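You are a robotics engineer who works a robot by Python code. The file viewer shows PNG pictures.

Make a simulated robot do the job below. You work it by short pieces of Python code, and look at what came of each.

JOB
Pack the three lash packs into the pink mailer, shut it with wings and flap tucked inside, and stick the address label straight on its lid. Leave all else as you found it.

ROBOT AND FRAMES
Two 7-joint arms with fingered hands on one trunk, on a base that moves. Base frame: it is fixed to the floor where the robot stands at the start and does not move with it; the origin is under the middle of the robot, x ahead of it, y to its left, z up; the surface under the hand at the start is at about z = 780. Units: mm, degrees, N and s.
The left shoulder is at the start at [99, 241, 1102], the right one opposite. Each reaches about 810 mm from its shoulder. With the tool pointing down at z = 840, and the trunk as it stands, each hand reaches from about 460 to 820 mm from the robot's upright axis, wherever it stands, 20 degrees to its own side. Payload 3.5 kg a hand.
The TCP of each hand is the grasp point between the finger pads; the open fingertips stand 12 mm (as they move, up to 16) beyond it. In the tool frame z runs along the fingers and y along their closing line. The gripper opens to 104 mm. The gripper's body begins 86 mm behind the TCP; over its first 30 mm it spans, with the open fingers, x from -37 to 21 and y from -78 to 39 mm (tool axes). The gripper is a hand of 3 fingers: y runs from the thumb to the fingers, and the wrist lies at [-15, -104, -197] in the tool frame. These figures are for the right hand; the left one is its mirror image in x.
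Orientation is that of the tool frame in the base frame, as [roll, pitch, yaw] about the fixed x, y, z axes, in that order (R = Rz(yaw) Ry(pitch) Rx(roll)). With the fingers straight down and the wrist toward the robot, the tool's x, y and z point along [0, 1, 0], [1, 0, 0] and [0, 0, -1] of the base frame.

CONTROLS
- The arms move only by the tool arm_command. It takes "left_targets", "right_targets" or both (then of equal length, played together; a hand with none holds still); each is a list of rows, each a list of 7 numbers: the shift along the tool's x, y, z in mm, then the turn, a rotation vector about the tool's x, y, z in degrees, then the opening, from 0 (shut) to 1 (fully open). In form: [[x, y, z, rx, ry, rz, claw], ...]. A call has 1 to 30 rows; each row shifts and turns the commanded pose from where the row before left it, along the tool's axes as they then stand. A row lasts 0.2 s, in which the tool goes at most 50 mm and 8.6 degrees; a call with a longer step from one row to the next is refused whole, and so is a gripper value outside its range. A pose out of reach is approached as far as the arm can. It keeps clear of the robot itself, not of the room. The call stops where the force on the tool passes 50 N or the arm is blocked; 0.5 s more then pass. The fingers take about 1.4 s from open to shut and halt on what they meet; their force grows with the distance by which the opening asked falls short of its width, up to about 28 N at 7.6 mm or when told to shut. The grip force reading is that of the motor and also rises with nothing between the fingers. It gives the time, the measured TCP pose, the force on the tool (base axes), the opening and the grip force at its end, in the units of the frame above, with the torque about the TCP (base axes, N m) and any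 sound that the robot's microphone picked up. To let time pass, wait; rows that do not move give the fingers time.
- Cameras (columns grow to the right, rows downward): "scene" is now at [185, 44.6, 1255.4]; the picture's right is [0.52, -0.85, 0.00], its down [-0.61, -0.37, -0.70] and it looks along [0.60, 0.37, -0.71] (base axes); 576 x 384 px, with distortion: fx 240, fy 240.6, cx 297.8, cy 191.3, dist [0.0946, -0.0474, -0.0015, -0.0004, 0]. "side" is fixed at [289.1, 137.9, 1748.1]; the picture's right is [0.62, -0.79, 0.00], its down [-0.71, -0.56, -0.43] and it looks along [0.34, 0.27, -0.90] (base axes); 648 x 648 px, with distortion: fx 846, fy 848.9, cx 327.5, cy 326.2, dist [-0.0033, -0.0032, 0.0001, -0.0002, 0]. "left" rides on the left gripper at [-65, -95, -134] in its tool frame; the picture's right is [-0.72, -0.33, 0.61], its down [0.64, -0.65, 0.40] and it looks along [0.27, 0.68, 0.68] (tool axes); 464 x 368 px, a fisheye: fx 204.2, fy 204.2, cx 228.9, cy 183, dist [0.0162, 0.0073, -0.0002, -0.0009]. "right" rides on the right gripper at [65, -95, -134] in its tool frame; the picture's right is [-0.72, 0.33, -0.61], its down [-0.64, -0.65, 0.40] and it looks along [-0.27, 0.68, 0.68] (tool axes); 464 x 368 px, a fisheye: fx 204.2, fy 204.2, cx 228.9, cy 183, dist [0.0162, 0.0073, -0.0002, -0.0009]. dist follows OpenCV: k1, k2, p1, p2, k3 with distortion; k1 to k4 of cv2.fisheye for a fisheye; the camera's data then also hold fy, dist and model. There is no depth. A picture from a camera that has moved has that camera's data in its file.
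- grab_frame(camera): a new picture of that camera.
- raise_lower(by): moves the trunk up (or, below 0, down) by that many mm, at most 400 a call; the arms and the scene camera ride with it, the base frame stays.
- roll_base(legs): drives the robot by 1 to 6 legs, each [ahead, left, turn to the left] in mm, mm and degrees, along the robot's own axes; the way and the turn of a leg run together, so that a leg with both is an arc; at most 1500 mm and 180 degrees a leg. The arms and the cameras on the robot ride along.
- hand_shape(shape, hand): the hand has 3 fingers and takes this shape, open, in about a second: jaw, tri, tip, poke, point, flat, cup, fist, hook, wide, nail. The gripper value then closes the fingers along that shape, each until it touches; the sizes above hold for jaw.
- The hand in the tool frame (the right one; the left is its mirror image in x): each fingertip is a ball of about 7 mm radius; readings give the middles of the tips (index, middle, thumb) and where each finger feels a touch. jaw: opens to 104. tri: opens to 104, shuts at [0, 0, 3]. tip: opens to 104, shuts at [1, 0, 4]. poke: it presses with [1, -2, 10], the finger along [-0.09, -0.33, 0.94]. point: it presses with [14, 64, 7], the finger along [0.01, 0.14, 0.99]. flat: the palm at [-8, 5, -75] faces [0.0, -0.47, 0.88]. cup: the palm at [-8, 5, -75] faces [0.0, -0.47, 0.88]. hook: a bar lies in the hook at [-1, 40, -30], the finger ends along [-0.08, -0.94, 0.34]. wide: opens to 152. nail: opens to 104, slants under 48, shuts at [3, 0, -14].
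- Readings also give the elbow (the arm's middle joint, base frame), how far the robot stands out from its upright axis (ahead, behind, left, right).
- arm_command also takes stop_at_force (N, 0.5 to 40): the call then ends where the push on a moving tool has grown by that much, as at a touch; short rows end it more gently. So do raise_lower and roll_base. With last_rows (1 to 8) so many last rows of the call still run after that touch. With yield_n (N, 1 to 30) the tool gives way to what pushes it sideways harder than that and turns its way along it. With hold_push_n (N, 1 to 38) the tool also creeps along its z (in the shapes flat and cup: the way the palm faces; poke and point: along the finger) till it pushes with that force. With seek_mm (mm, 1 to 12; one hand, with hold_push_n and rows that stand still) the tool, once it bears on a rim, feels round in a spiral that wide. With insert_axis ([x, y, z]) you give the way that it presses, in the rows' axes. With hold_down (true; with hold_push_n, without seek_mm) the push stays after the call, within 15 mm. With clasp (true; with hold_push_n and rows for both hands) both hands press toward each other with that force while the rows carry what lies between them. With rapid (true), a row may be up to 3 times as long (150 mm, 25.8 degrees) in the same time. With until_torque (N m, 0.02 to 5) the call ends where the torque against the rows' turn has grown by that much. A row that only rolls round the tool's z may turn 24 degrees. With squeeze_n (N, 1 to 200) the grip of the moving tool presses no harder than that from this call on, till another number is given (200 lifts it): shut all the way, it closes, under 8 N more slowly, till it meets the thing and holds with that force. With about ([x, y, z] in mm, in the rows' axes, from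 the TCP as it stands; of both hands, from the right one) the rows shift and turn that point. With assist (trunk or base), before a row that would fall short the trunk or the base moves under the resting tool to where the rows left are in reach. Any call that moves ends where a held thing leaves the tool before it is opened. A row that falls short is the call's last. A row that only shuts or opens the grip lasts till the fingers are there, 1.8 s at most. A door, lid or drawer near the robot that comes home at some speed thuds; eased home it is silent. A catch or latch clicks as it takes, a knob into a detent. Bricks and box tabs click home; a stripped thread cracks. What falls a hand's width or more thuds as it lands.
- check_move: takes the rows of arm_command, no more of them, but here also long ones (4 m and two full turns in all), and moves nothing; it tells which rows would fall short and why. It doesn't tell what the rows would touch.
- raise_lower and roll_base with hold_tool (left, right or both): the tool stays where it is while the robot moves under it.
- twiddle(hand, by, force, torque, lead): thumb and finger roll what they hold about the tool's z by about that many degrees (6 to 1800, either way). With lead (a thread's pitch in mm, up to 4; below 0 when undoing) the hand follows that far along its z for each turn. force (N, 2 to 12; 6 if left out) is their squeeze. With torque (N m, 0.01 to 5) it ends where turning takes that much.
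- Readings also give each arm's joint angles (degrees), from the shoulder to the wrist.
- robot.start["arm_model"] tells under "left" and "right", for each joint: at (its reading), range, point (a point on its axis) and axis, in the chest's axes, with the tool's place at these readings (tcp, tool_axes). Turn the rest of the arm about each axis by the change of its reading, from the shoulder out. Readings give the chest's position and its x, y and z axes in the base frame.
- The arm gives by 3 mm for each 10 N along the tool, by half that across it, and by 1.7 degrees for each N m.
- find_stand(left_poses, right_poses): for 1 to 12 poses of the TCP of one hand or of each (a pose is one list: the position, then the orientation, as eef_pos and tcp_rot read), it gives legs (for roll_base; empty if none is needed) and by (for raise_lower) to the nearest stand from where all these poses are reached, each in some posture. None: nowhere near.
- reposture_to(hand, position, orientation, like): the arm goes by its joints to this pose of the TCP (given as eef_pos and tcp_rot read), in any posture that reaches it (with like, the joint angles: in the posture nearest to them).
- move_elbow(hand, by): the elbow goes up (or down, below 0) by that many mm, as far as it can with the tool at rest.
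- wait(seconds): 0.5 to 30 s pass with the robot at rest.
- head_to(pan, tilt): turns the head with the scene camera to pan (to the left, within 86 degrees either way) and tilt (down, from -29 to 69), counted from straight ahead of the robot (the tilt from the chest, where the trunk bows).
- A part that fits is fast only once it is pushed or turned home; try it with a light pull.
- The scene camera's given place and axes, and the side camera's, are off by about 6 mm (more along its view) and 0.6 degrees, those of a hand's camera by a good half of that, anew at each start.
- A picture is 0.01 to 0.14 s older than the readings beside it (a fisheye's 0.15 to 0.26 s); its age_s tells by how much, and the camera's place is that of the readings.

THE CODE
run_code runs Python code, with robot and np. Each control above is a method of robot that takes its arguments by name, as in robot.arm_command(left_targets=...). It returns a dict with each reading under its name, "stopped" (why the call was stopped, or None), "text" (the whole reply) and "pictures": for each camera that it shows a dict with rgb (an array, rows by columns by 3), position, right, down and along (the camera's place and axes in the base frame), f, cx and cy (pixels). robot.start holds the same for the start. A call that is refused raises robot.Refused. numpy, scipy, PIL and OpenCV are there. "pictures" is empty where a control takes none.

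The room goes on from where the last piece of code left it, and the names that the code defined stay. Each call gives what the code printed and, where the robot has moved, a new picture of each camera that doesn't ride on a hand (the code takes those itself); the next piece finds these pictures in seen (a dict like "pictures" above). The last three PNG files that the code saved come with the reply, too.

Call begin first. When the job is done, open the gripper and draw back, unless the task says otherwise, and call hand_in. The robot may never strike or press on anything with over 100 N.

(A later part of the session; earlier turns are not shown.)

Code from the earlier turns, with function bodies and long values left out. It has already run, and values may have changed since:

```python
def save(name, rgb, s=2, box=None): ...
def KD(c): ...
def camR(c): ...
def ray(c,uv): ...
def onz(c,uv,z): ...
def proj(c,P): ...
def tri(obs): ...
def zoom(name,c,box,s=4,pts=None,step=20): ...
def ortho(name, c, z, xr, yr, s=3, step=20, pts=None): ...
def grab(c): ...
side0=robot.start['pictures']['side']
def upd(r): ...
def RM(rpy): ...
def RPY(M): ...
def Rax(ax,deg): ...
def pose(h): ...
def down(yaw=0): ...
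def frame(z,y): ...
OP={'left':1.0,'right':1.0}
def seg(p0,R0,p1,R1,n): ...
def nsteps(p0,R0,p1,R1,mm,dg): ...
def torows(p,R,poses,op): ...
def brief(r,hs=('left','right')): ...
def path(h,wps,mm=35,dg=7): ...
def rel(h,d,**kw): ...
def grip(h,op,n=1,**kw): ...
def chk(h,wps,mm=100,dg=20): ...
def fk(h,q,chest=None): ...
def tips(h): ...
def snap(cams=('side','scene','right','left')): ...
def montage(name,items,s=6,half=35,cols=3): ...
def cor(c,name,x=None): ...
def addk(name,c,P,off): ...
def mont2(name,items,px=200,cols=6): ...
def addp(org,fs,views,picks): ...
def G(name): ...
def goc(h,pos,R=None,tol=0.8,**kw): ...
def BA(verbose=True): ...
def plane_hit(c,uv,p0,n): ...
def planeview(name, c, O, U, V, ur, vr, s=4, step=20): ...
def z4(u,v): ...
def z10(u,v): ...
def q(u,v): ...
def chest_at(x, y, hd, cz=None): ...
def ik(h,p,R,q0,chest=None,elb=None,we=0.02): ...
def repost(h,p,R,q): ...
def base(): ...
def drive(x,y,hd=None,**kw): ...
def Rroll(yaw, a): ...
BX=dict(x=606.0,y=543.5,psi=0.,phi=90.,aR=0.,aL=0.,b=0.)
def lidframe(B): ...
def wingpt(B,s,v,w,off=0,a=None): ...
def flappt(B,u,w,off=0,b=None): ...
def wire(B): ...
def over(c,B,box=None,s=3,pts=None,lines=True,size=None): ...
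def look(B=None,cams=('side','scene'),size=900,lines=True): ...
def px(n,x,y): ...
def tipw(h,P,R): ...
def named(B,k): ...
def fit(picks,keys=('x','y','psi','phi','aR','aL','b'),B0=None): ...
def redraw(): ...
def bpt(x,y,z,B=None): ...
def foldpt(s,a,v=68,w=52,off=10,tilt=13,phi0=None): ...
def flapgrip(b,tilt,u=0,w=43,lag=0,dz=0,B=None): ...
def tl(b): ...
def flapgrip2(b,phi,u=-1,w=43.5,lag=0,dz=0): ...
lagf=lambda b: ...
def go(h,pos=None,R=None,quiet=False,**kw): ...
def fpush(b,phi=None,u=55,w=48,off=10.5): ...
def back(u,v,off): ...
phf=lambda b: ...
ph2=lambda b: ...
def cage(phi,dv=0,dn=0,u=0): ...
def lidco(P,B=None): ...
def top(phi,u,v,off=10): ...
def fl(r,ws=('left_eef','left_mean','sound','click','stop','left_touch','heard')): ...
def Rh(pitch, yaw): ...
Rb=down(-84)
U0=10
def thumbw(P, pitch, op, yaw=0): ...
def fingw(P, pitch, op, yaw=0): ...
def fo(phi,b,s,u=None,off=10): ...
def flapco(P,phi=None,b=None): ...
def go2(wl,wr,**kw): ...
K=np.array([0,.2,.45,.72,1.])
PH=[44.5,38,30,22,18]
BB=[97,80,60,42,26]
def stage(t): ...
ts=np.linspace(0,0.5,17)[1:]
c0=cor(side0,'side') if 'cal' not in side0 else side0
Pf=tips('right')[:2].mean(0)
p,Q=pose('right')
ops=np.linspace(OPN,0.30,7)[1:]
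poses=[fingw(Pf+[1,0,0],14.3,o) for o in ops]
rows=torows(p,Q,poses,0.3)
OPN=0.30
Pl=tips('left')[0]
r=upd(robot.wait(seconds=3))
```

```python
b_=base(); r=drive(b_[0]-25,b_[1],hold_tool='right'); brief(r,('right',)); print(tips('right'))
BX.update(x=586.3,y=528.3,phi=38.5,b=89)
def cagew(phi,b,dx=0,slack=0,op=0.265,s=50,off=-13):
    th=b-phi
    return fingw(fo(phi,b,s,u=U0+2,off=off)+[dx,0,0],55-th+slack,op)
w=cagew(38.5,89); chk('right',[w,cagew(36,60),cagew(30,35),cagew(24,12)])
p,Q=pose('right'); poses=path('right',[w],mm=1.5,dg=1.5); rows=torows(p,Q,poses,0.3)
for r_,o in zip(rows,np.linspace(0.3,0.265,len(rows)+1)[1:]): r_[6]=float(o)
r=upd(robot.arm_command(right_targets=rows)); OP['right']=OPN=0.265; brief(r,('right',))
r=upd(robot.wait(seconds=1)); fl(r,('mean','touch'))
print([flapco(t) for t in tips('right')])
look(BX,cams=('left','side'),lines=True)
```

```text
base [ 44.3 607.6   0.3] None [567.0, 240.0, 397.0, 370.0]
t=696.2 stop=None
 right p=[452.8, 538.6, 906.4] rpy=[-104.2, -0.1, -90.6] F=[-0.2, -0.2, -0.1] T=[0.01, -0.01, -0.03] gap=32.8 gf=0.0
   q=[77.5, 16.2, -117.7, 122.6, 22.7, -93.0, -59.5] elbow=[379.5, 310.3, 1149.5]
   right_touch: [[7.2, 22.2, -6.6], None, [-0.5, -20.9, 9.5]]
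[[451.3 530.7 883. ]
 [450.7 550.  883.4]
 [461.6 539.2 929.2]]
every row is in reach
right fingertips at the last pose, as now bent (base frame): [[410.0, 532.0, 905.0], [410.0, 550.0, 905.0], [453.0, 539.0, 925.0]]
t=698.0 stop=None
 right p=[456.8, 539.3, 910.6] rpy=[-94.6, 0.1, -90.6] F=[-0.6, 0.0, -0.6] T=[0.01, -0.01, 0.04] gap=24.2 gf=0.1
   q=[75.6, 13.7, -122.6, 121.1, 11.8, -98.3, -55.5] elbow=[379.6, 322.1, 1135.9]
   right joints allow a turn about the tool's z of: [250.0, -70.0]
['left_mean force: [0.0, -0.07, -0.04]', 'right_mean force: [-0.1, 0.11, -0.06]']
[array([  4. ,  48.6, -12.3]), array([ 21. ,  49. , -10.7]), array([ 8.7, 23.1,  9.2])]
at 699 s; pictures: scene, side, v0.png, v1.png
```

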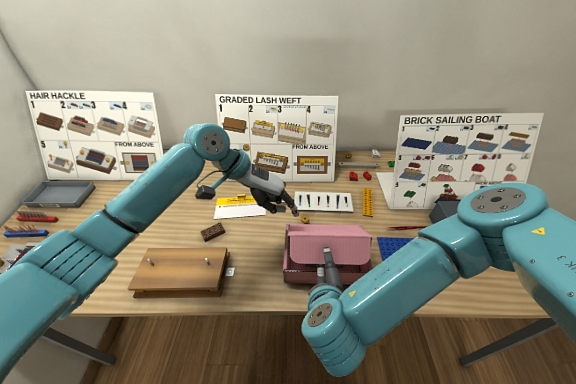

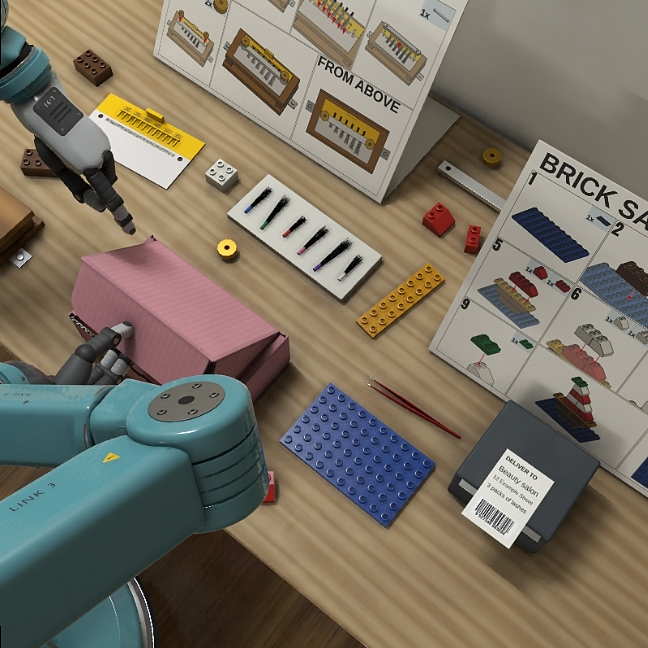

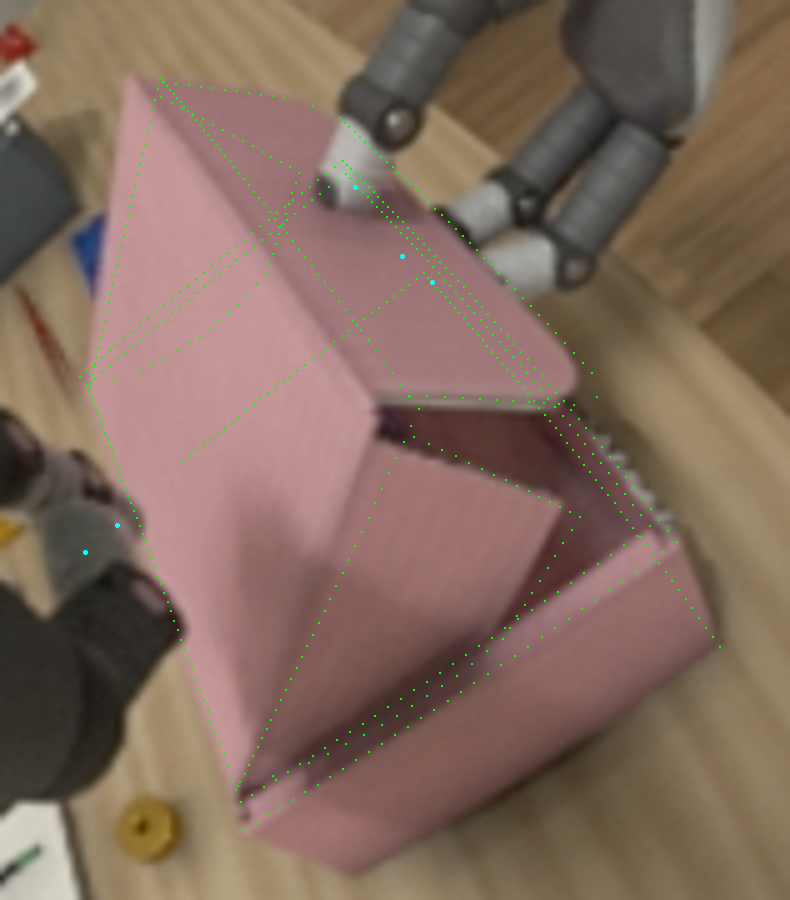

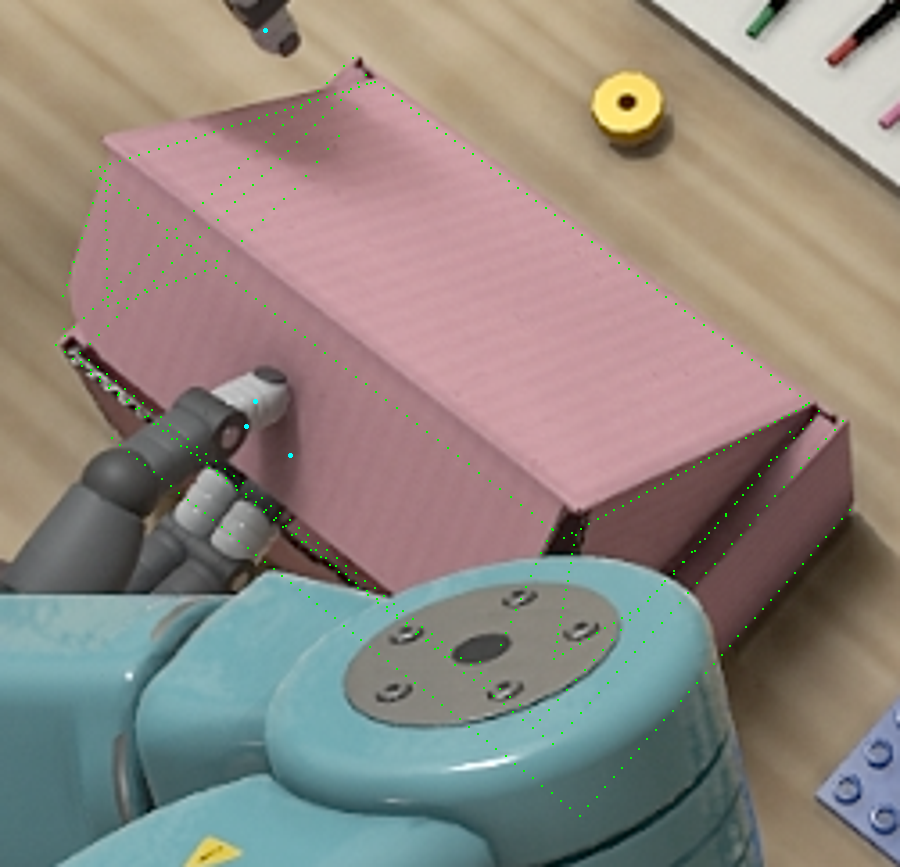

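```python
fit([('left','ltl',380,410),('left','ltr',135,77),('left','fL',570,400),('side','ltl',108,143),('side','ltr',572,514),('side','fl',358,60),('side','fr',850,422),('side','nl',62,343),('left','nl',678,540),('left','fl',245,832)],keys=('x','y','psi','phi','b'))
print([flapco(t) for t in tips('right')])
def rot_about(C0,C1,ang,n):
    p,Q=pose('right'); ax=Rax([0,0,1],BX['psi'])@[0,1,0]; out=[]
    for t in np.linspace(0,1,n+1)[1:]:
        Rr=Rax(ax,ang*t); out.append((C0+(C1-C0)*t+Rr@(p-C0),Rr@Q))
    return out
C0=flappt(BX,U0,0); C1=flappt(dict(BX,phi=BX['phi']-3),U0,0)
r=go('right',wps=rot_about(C0,C1,35,14),mm=10,dg=5,stop_at_force=8)
r=upd(robot.wait(seconds=1)); fl(r,('mean','touch'))
look(dict(BX,phi=BX['phi']-3,b=BX['b']-38),cams=('left','side'),lines=True)
```

```text
{'x': 587.0, 'y': 527.4, 'psi': -0.7, 'phi': 42.1, 'aR': 90, 'aL': 90, 'b': 92.8} [0.6 0.2 1.1 1.9 1.1 0.8 1.2 0.9 1.4 1.1]
[array([  4.5,  57.5, -11.4]), array([21.4, 57.9, -9.8]), array([ 9.2, 32. , 10. ])]
t=702.3 stop=None
 right p=[439.8, 539.1, 930.2] rpy=[-129.2, 0.2, -90.3] F=[-0.9, -0.7, 1.3] T=[0.03, -0.17, -0.02] gap=26.6 gf=0.1
   q=[83.1, 22.1, -102.6, 121.3, 57.6, -84.6, -75.8] elbow=[386.6, 280.8, 1187.7]
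   right_touch: [[5.5, 19.6, -5.8], None, [1.0, -16.6, 9.9]]
   right joints allow a turn about the tool's z of: [190.0, -120.0]
   err [ 0.8 -0.3  1.3] 0.5 deg
['left_mean force: [-0.07, 0.25, 0.05]', 'right_mean force: [-0.6, 0.09, 1.13]', 'right_touch: [[6.5, 18.1, -6.3], -, [0.6, -16.7, 10.4]]']
at 704 s; pictures: scene, side, v0.png, v1.png
```

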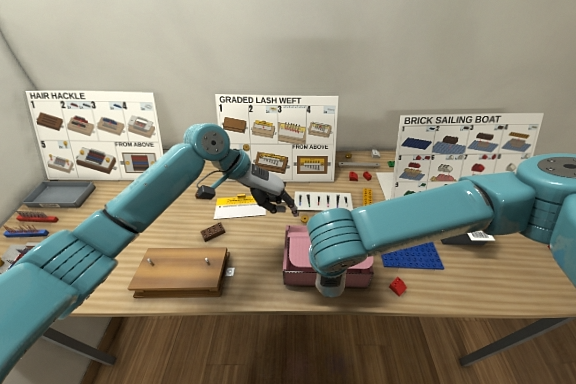

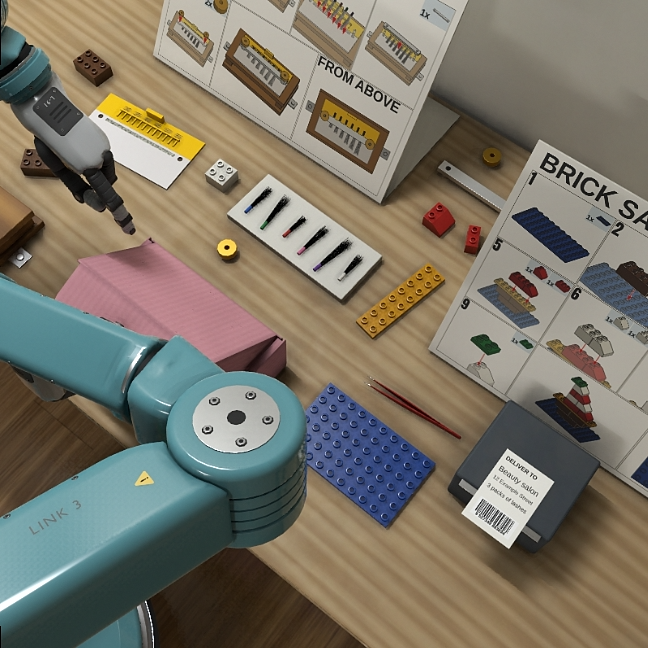

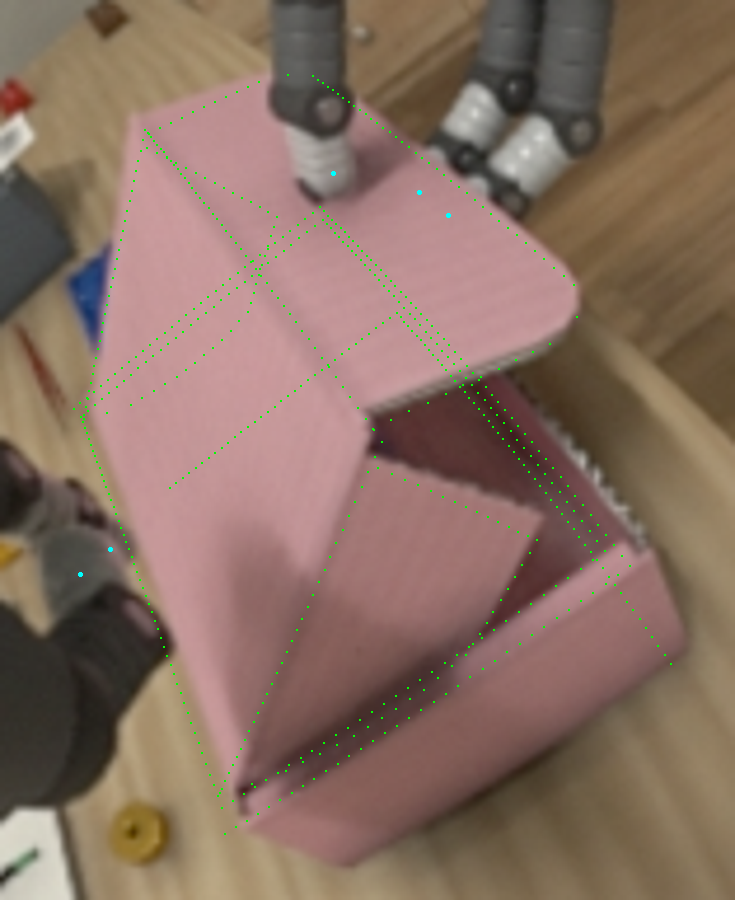

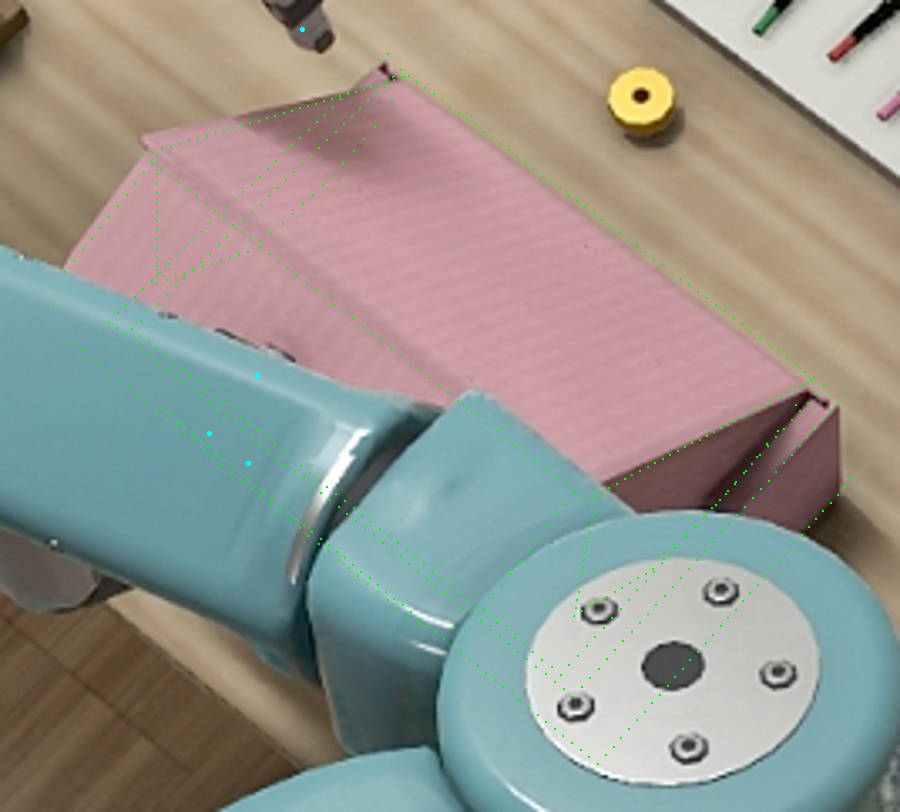

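```python
fit([('left','ltl',372,420),('left','ltr',137,118),('left','fL',562,332),('side','ltl',142,140),('side','fl',384,65),('side','fr',838,407),('left','nl',650,550),('left','fl',245,828),('left','nlb',685,650)],keys=('x','y','psi','phi','b'))
print([flapco(t) for t in tips('right')])
ph0=BX['phi']
C0=flappt(BX,U0,0); C1=flappt(dict(BX,phi=ph0-9,x=BX['x']+2),U0,0); C2=flappt(dict(BX,phi=ph0-17,x=BX['x']+4),U0,0)
r=go('right',wps=rot_about(C0,C1,7,8),mm=10,dg=5,stop_at_force=8,quiet=True)
r=go('right',wps=rot_about(C1,C2,11,8),mm=10,dg=5,stop_at_force=8)
r=upd(robot.wait(seconds=2)); fl(r,('mean','touch'))
look(dict(BX,phi=ph0-17,x=BX['x']+4,b=BX['b']-35),cams=('left','side'),lines=True)
```

```text
{'x': 581.2, 'y': 526.8, 'psi': -0.7, 'phi': 43.0, 'aR': 90, 'aL': 90, 'b': 69.2} [1.5 1.  0.7 1.7 1.8 0.4 1.  1.6 0.6]
[array([ 5. , 60.5, -4.9]), array([21.8, 60.9, -4.5]), array([10.7, 31.9, 11.5])]
t=707.9 stop=None
 right p=[418.0, 538.6, 912.6] rpy=[-147.3, 0.6, -90.4] F=[-1.2, -0.4, 0.7] T=[0.01, -0.11, -0.04] gap=25.5 gf=0.0
   q=[81.1, 23.1, -97.8, 112.5, 77.0, -82.3, -88.3] elbow=[379.7, 274.4, 1180.6]
   right_touch: [[7.3, 18.0, -6.0], None, [0.1, -15.3, 9.5]]
   right joints allow a turn about the tool's z of: [170.0, -120.0]
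   err [-0.2 -3.2 -0.4] 0.3 deg
['left_mean force: [-0.02, 0.14, -0.03]', 'right_mean force: [-0.56, -0.05, 1.11]', 'right_touch: [[7.1, 18.1, -7.1], -, [-0.9, -15.4, 8.9]]']
at 710 s; pictures: scene, side, v0.png, v1.png
```

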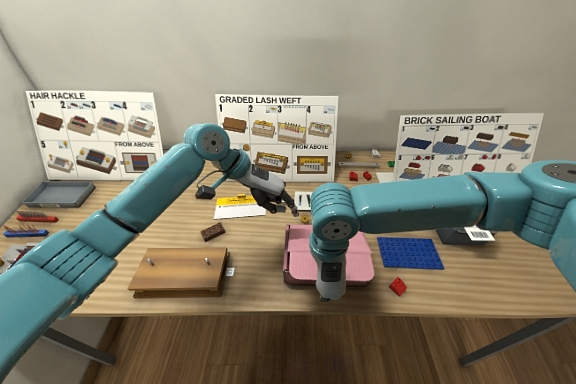

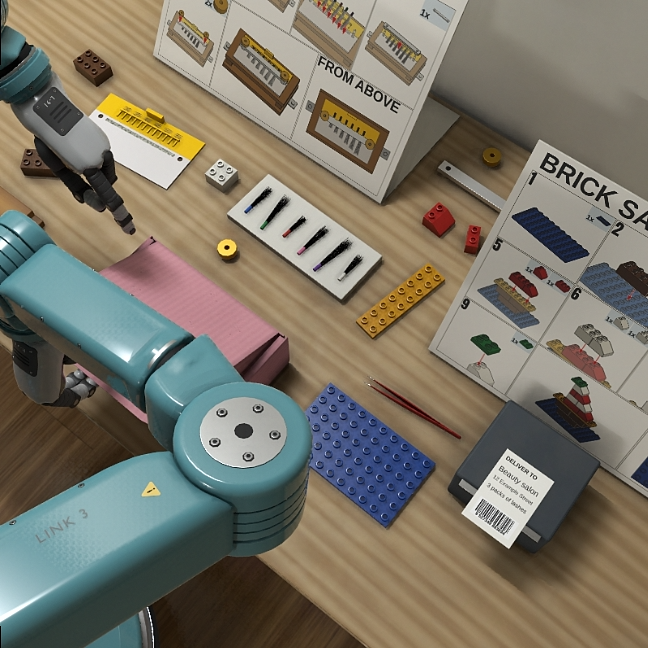

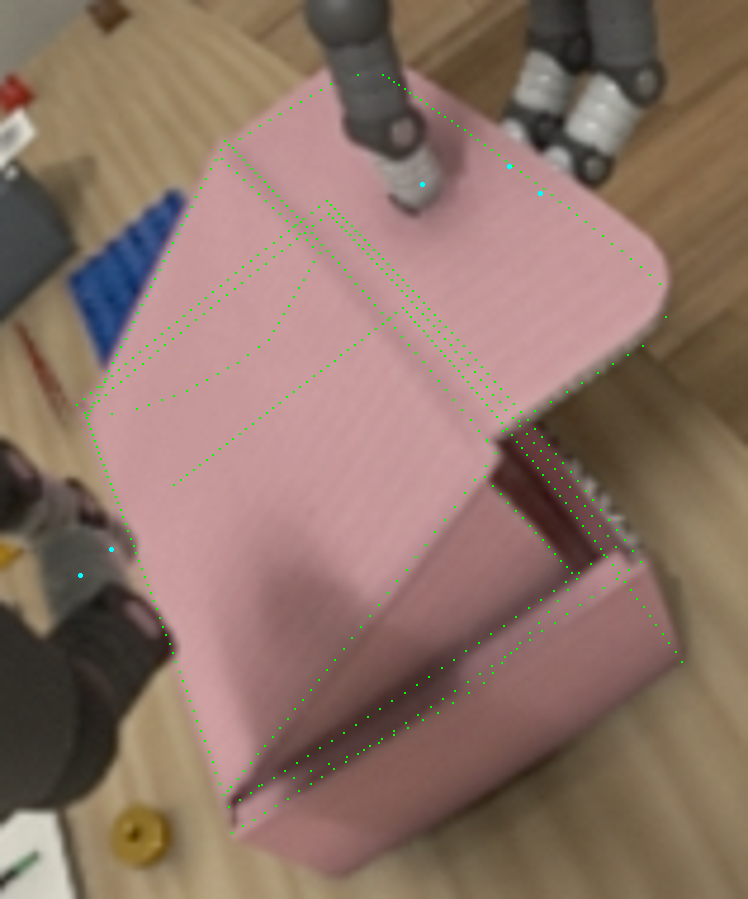

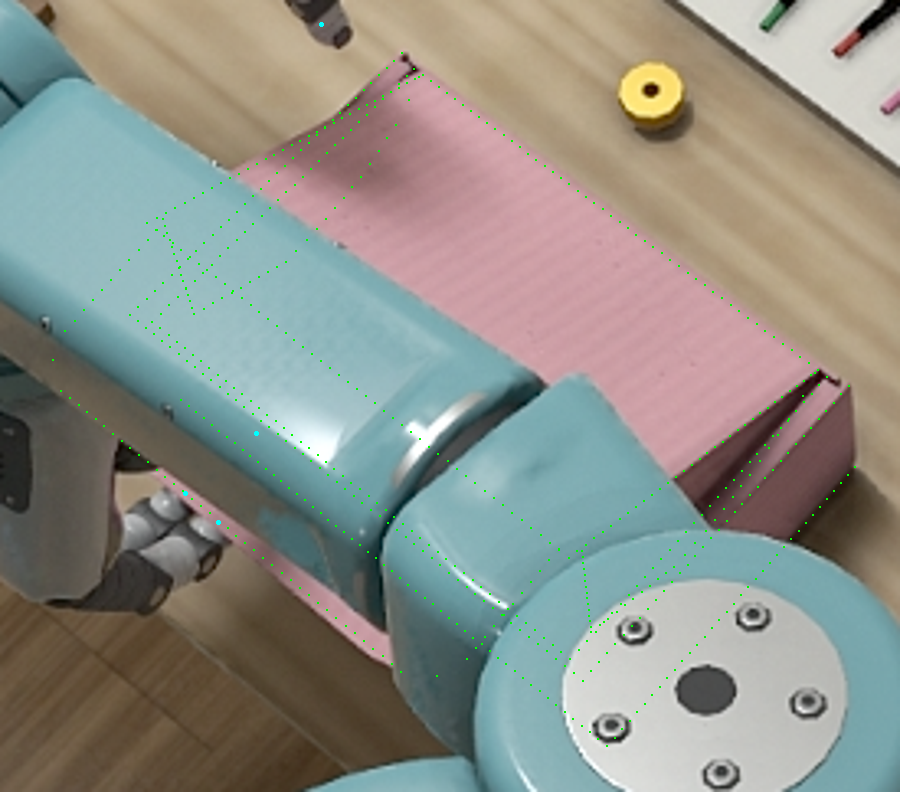

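```python
BX.update(phi=26,x=585.2,b=29)
C0=flappt(BX,U0,0); C1=flappt(dict(BX,phi=21),U0,0)
r=go('right',wps=rot_about(C0,C1,6,6),mm=10,dg=5,stop_at_force=8,quiet=True)
r=upd(robot.wait(seconds=2)); fl(r,('mean','touch'))
cA=G('left')
C2=flappt(dict(BX,phi=30),U0,0); C3=flappt(dict(BX,phi=40),U0,0)
r=go('right',wps=rot_about(C1,C2,-6,8),mm=10,dg=5,stop_at_force=8,quiet=True)
r=upd(robot.wait(seconds=2)); fl(r,('mean','touch'))
r=go('right',wps=rot_about(C2,C3,-6,8),mm=10,dg=5,stop_at_force=8)
r=upd(robot.wait(seconds=2)); fl(r,('mean','touch'))
look(dict(BX,phi=40,b=49),cams=('left',),lines=True)
over(cA,dict(BX,phi=21,b=18),size=800)[0].save('a.png')
```

```text
['left_mean force: [-0.02, 0.16, 0.1]', 'right_mean force: [-0.75, -0.05, 1.08]', 'right_touch: [[6.3, 16.8, -6.2], -, [-2.3, -15.8, 10.0]]']
['left_mean force: [0.04, 0.05, -0.03]', 'right_mean force: [0.07, 0.1, 0.06]']
t=719.4 stop=None
 right p=[436.5, 539.7, 934.1] rpy=[-141.4, 0.3, -90.7] F=[0.0, 0.1, 0.2] T=[0.0, 0.03, 0.02] gap=26.5 gf=0.0
   q=[84.7, 23.0, -98.1, 114.7, 74.3, -83.0, -85.5] elbow=[384.5, 276.2, 1192.2]
   right joints allow a turn about the tool's z of: [170.0, -120.0]
   err [ 0.3  2.6 -1.1] 0.2 deg
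['left_mean force: [-0.13, -0.15, 0.04]', 'right_mean force: [0.19, 0.0, 0.0]']
at 721 s; pictures: scene, side, v0.png, a.png
```

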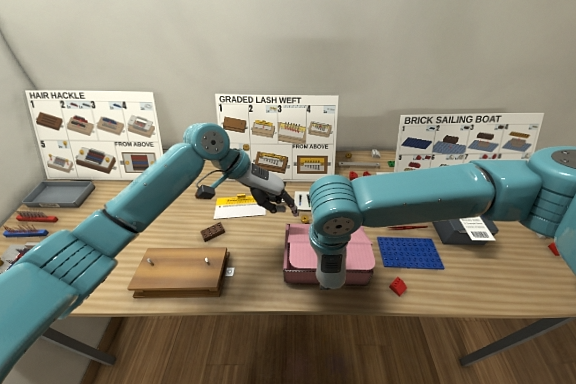

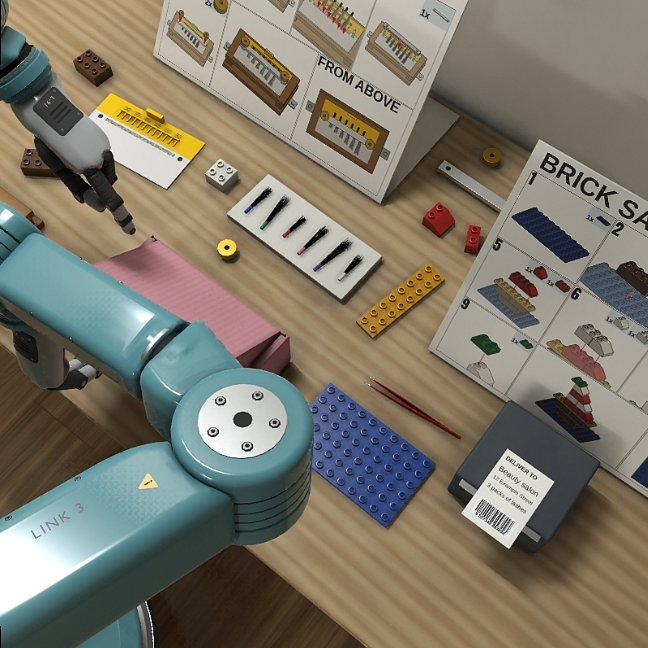

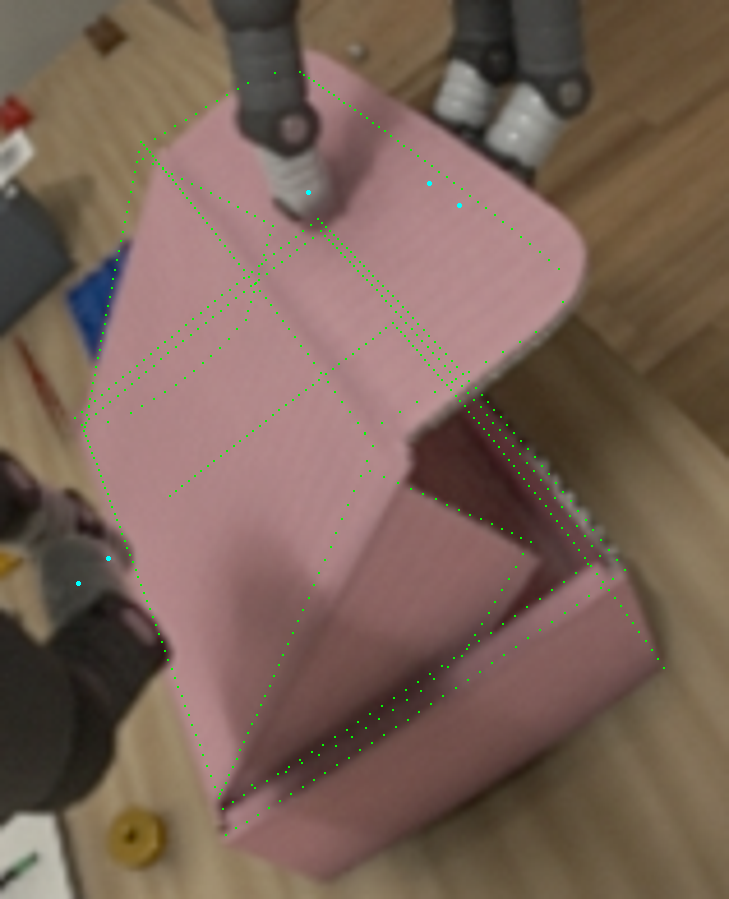

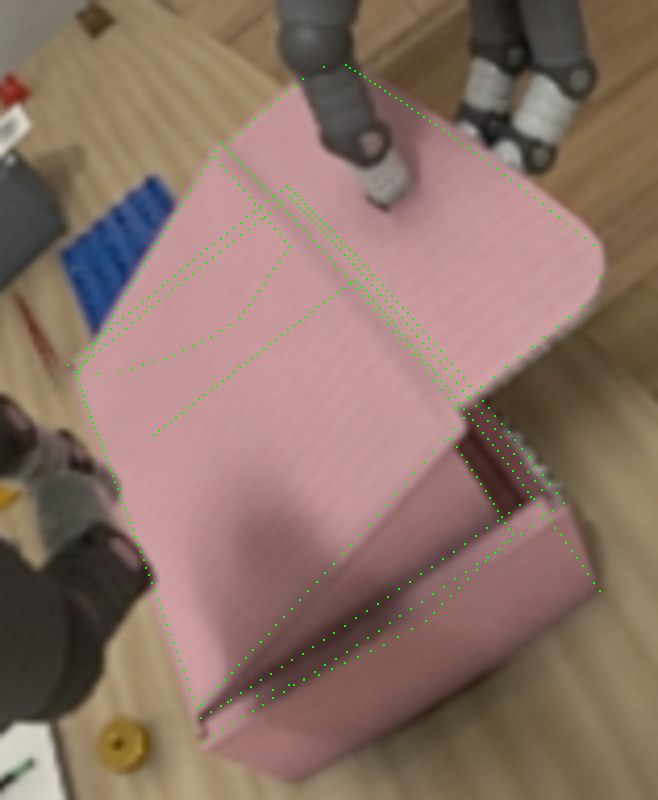

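```python
p,Q=pose('right')
r=go('right',wps=[(p+[-12,0,-2],Q),(p+[-45,0,-3],Q)],op=0.34,mm=5,quiet=True)
r=go('right',wps=[(p+[-60,0,20],Q),(p+[-55,-5,70],Rh(50,0))],mm=12,quiet=True)
r=go('left',wps=[tipw('left',[600,560,935],Rb),tipw('left',bpt(3+7+6,2,880),Rb)],mm=15,quiet=True)
r=go('left',*tipw('left',bpt(3+7+4,2,847),Rb),mm=6,stop_at_force=4)
print(tips('left')[0])
look(dict(BX,phi=34,b=35),cams=('right','left','scene'),lines=True)
```

```text
t=730.1 stop=None
 left p=[607.6, 593.2, 844.6] rpy=[-179.8, 0.1, 6.2] F=[-0.1, 0.0, -0.6] T=[-0.01, 0.01, 0.04] gap=0.3 gf=0.0
   q=[64.3, -2.9, -56.5, 31.2, 79.8, -61.1, -67.2] elbow=[366.2, 809.4, 1111.2]
   left joints allow a turn about the tool's z of: [0.0, -130.0]
   err [ 0.3  1.4 -1.8] 0.3 deg
[600.4 530.9 844.2]
at 730 s; pictures: scene, side, v0.png, v1.png, v2.png
```

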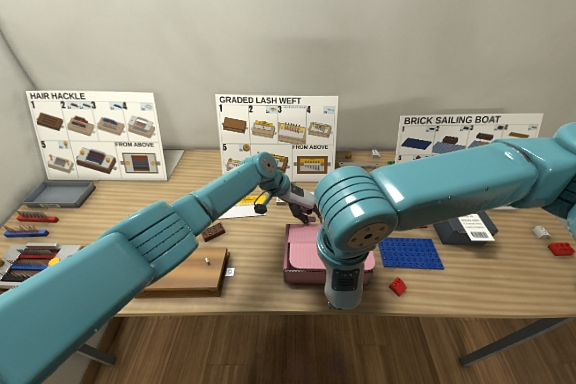

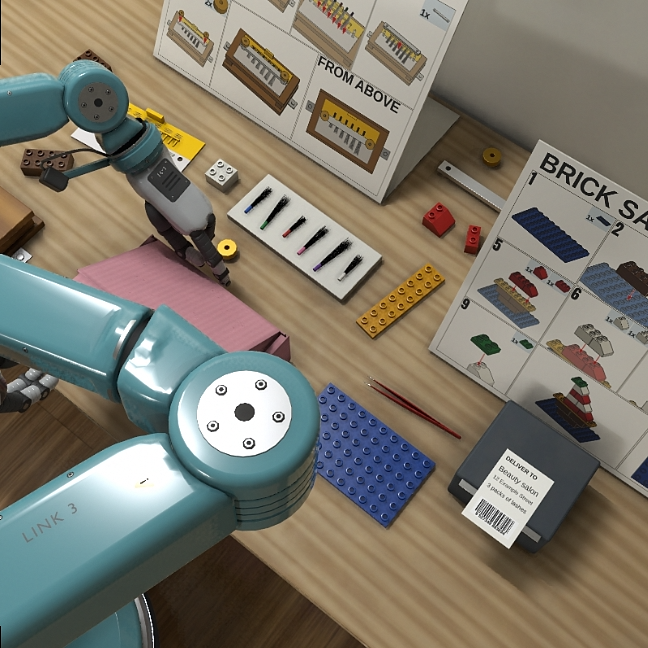

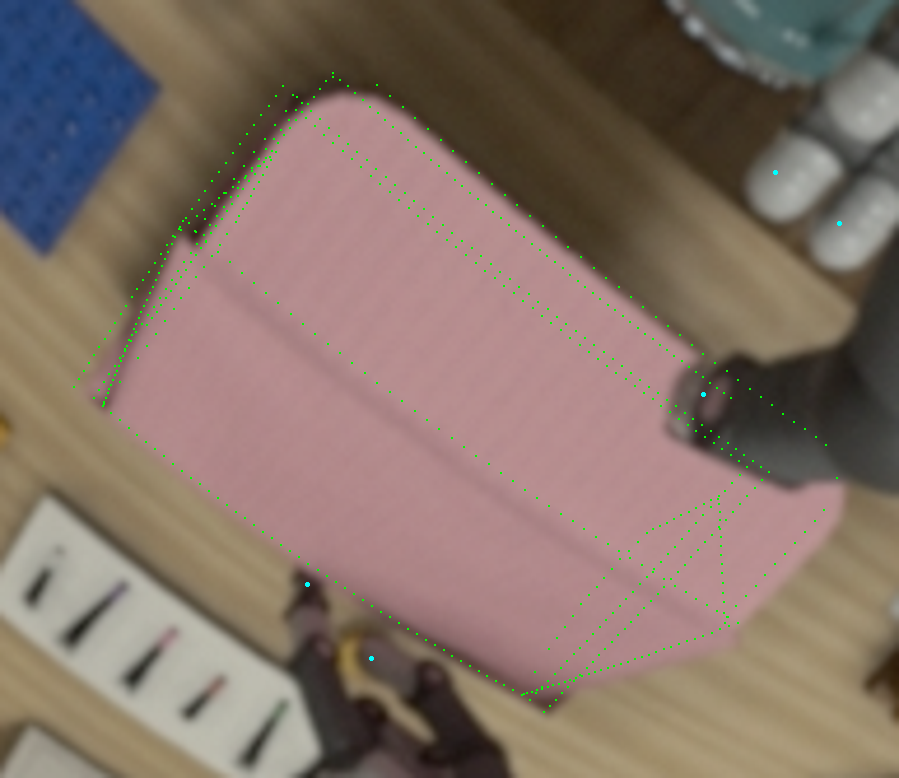

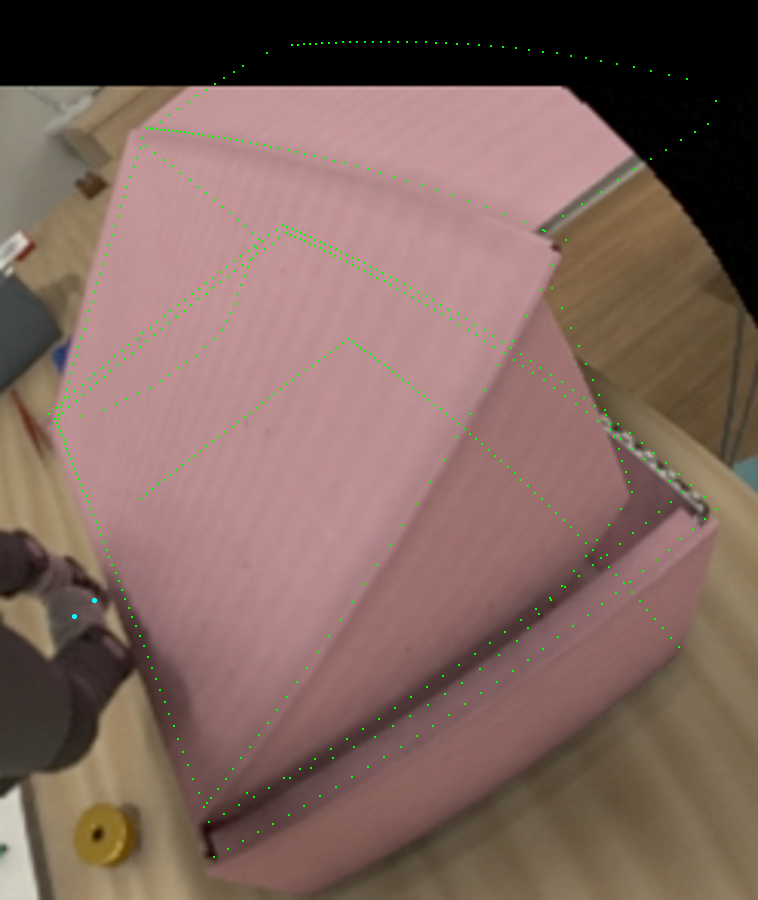

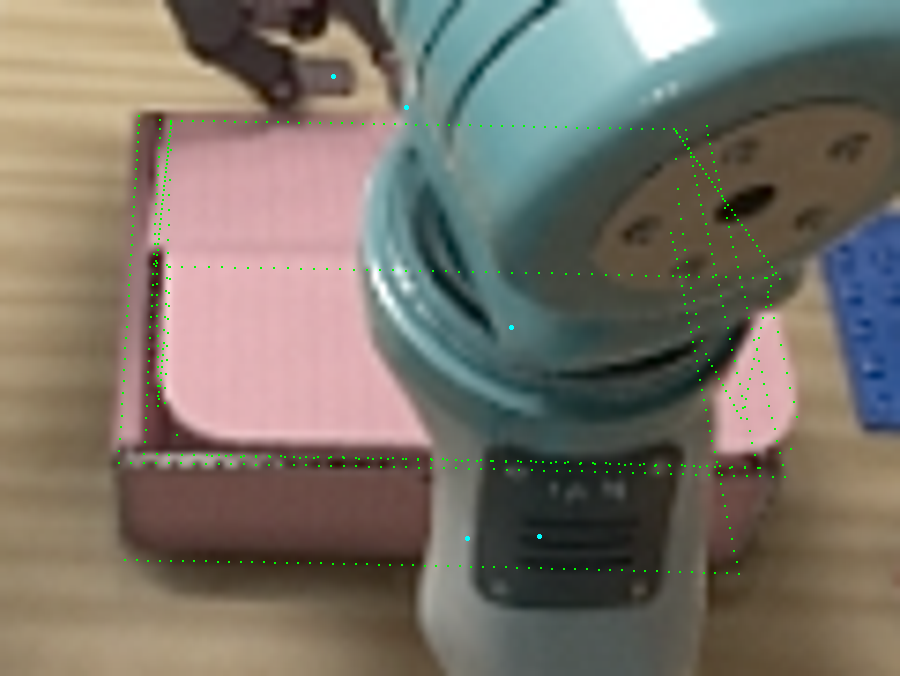

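```python
BX.update(x=587,y=528,psi=-0.3,phi=35,b=35); U0=1
goc('left',*tipw('left',bpt(3+6.3,U0,846),Rb),mm=3); print(tips('left')[0])
OPN=1.0
def push(phi,b,s,pitch,off=12): return fingw(fo(phi,b,s,off=off),pitch,1.0)
w0=push(35,35,44,48,off=35)
chk('right',[w0,push(35,35,44,48),push(1.5,38,44,45),push(5,72,38,35),push(29,107,34,25),push(19,107,34,25)])
r=go('right',*w0,op=1.0,mm=10,hold=3,quiet=True); print(tips('right'))
r=go('right',wps=[push(35,35,44,48),push(27,38,44,47),push(18,40,44,46),push(9,42,44,45),push(3,45,43,44)],mm=5,stop_at_force=10)
r=upd(robot.wait(seconds=1)); fl(r,('mean','touch'))
look(dict(BX,phi=3,b=45),cams=('right','left'),lines=True)
```

```text
t=731.6 stop=None
 left p=[603.5, 592.3, 844.6] rpy=[179.5, 0.1, 5.7] F=[0.7, 0.0, -0.9] T=[-0.01, -0.02, -0.03] gap=0.3 gf=0.0
   q=[64.3, -0.8, -60.9, 35.0, 83.6, -60.0, -65.5] elbow=[362.7, 819.9, 1108.5]
   left_touch: [[-20.6, 61.3, -3.6], None, None]
   left joints allow a turn about the tool's z of: [0.0, -130.0]
[595.7 530.  845. ]
every row is in reach
right fingertips at the last pose, as now bent (base frame): [[463.0, 523.0, 895.0], [462.0, 540.0, 894.0], [483.0, 529.0, 940.0]]
[[ 437.7  522.2  969.7]
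 [ 434.1  539.7  966.4]
 [ 520.1  528.8 1047.6]]
t=740.2 stop=None
 right p=[449.0, 528.9, 884.1] rpy=[-134.1, -0.5, -90.7] F=[-0.7, -1.2, 0.6] T=[0.0, 0.07, 0.02] gap=97.1 gf=0.1
   q=[78.6, 23.5, -103.7, 113.6, 58.5, -79.6, -83.0] elbow=[376.3, 276.8, 1162.2]
   right_touch: [None, [-10.6, 62.1, 11.2], None]
   right joints allow a turn about the tool's z of: [170.0, -120.0]
   err [-2.   1.8 -1.6] 0.6 deg
['left_mean force: [-0.06, -0.06, 0.07]', 'right_mean force: [-0.3, -0.02, 0.47]', 'right_touch: [-, [-10.0, 62.9, 11.2], -]']
at 742 s; pictures: scene, side, v0.png, v1.png
```

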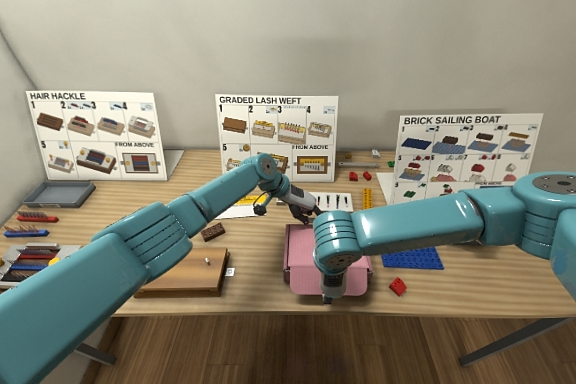

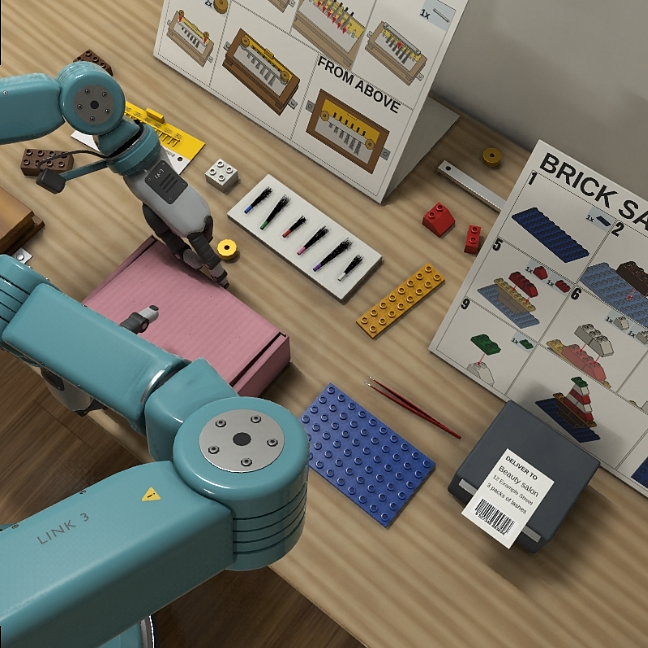

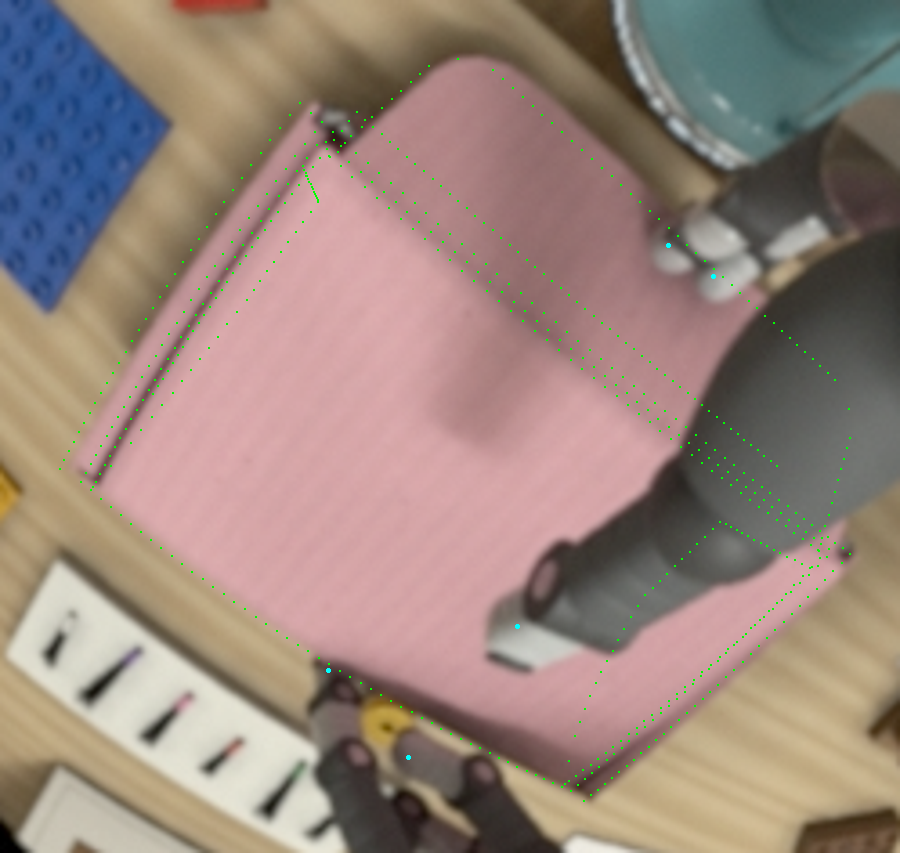

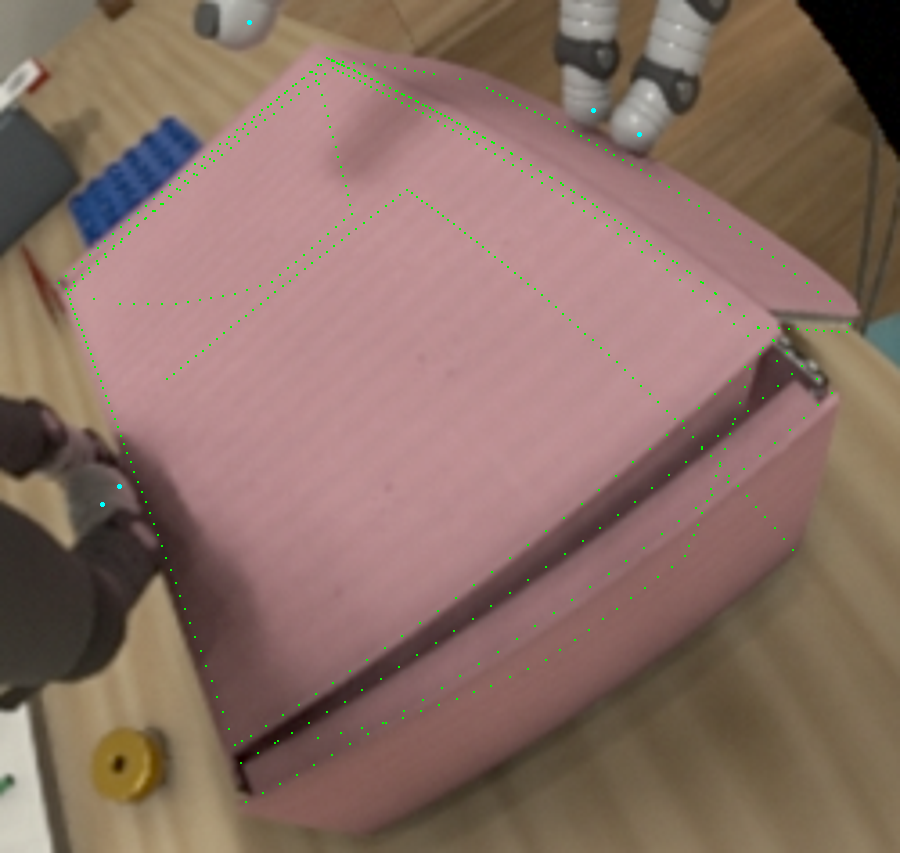

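```python
r=go('right',wps=[push(2.5,54,41,41),push(3.5,64,39,38),push(6,73,37,35),push(10,81,35,32),push(15,86,34,30)],mm=3,stop_at_force=14)
r=upd(robot.wait(seconds=1.5)); fl(r,('mean','touch'))
print([flapco(t,15,86) for t in tips('right')[:2]])
look(dict(BX,phi=15,b=86),cams=('right','left'),lines=True)
```

```text
t=747.1 stop=None
 right p=[461.1, 525.2, 913.1] rpy=[-120.3, 0.2, -89.9] F=[-2.9, 0.4, 0.5] T=[-0.01, 0.13, 0.01] gap=96.7 gf=0.0
   q=[79.6, 24.2, -106.5, 121.5, 43.1, -84.0, -74.5] elbow=[374.9, 270.5, 1168.2]
   left_touch: [[-19.5, 61.2, -4.2], None, None]
   right_touch: [None, [-6.9, 61.9, 11.4], None]
   right joints allow a turn about the tool's z of: [210.0, -100.0]
   err [ 0.2 -1.9  0.4] 0.5 deg
['left_mean force: [1.68, -0.18, -0.54]', 'left_touch: [[-19.9, 61.4, -4.2], -, -]', 'right_mean force: [-1.87, 0.26, 0.84]', 'right_touch: [-, [-7.2, 60.8, 10.5], -]']
[array([-6.7, 31.3, 11.4]), array([ 9. , 32.2, 11.9])]
at 749 s; pictures: scene, side, v0.png, v1.png
```

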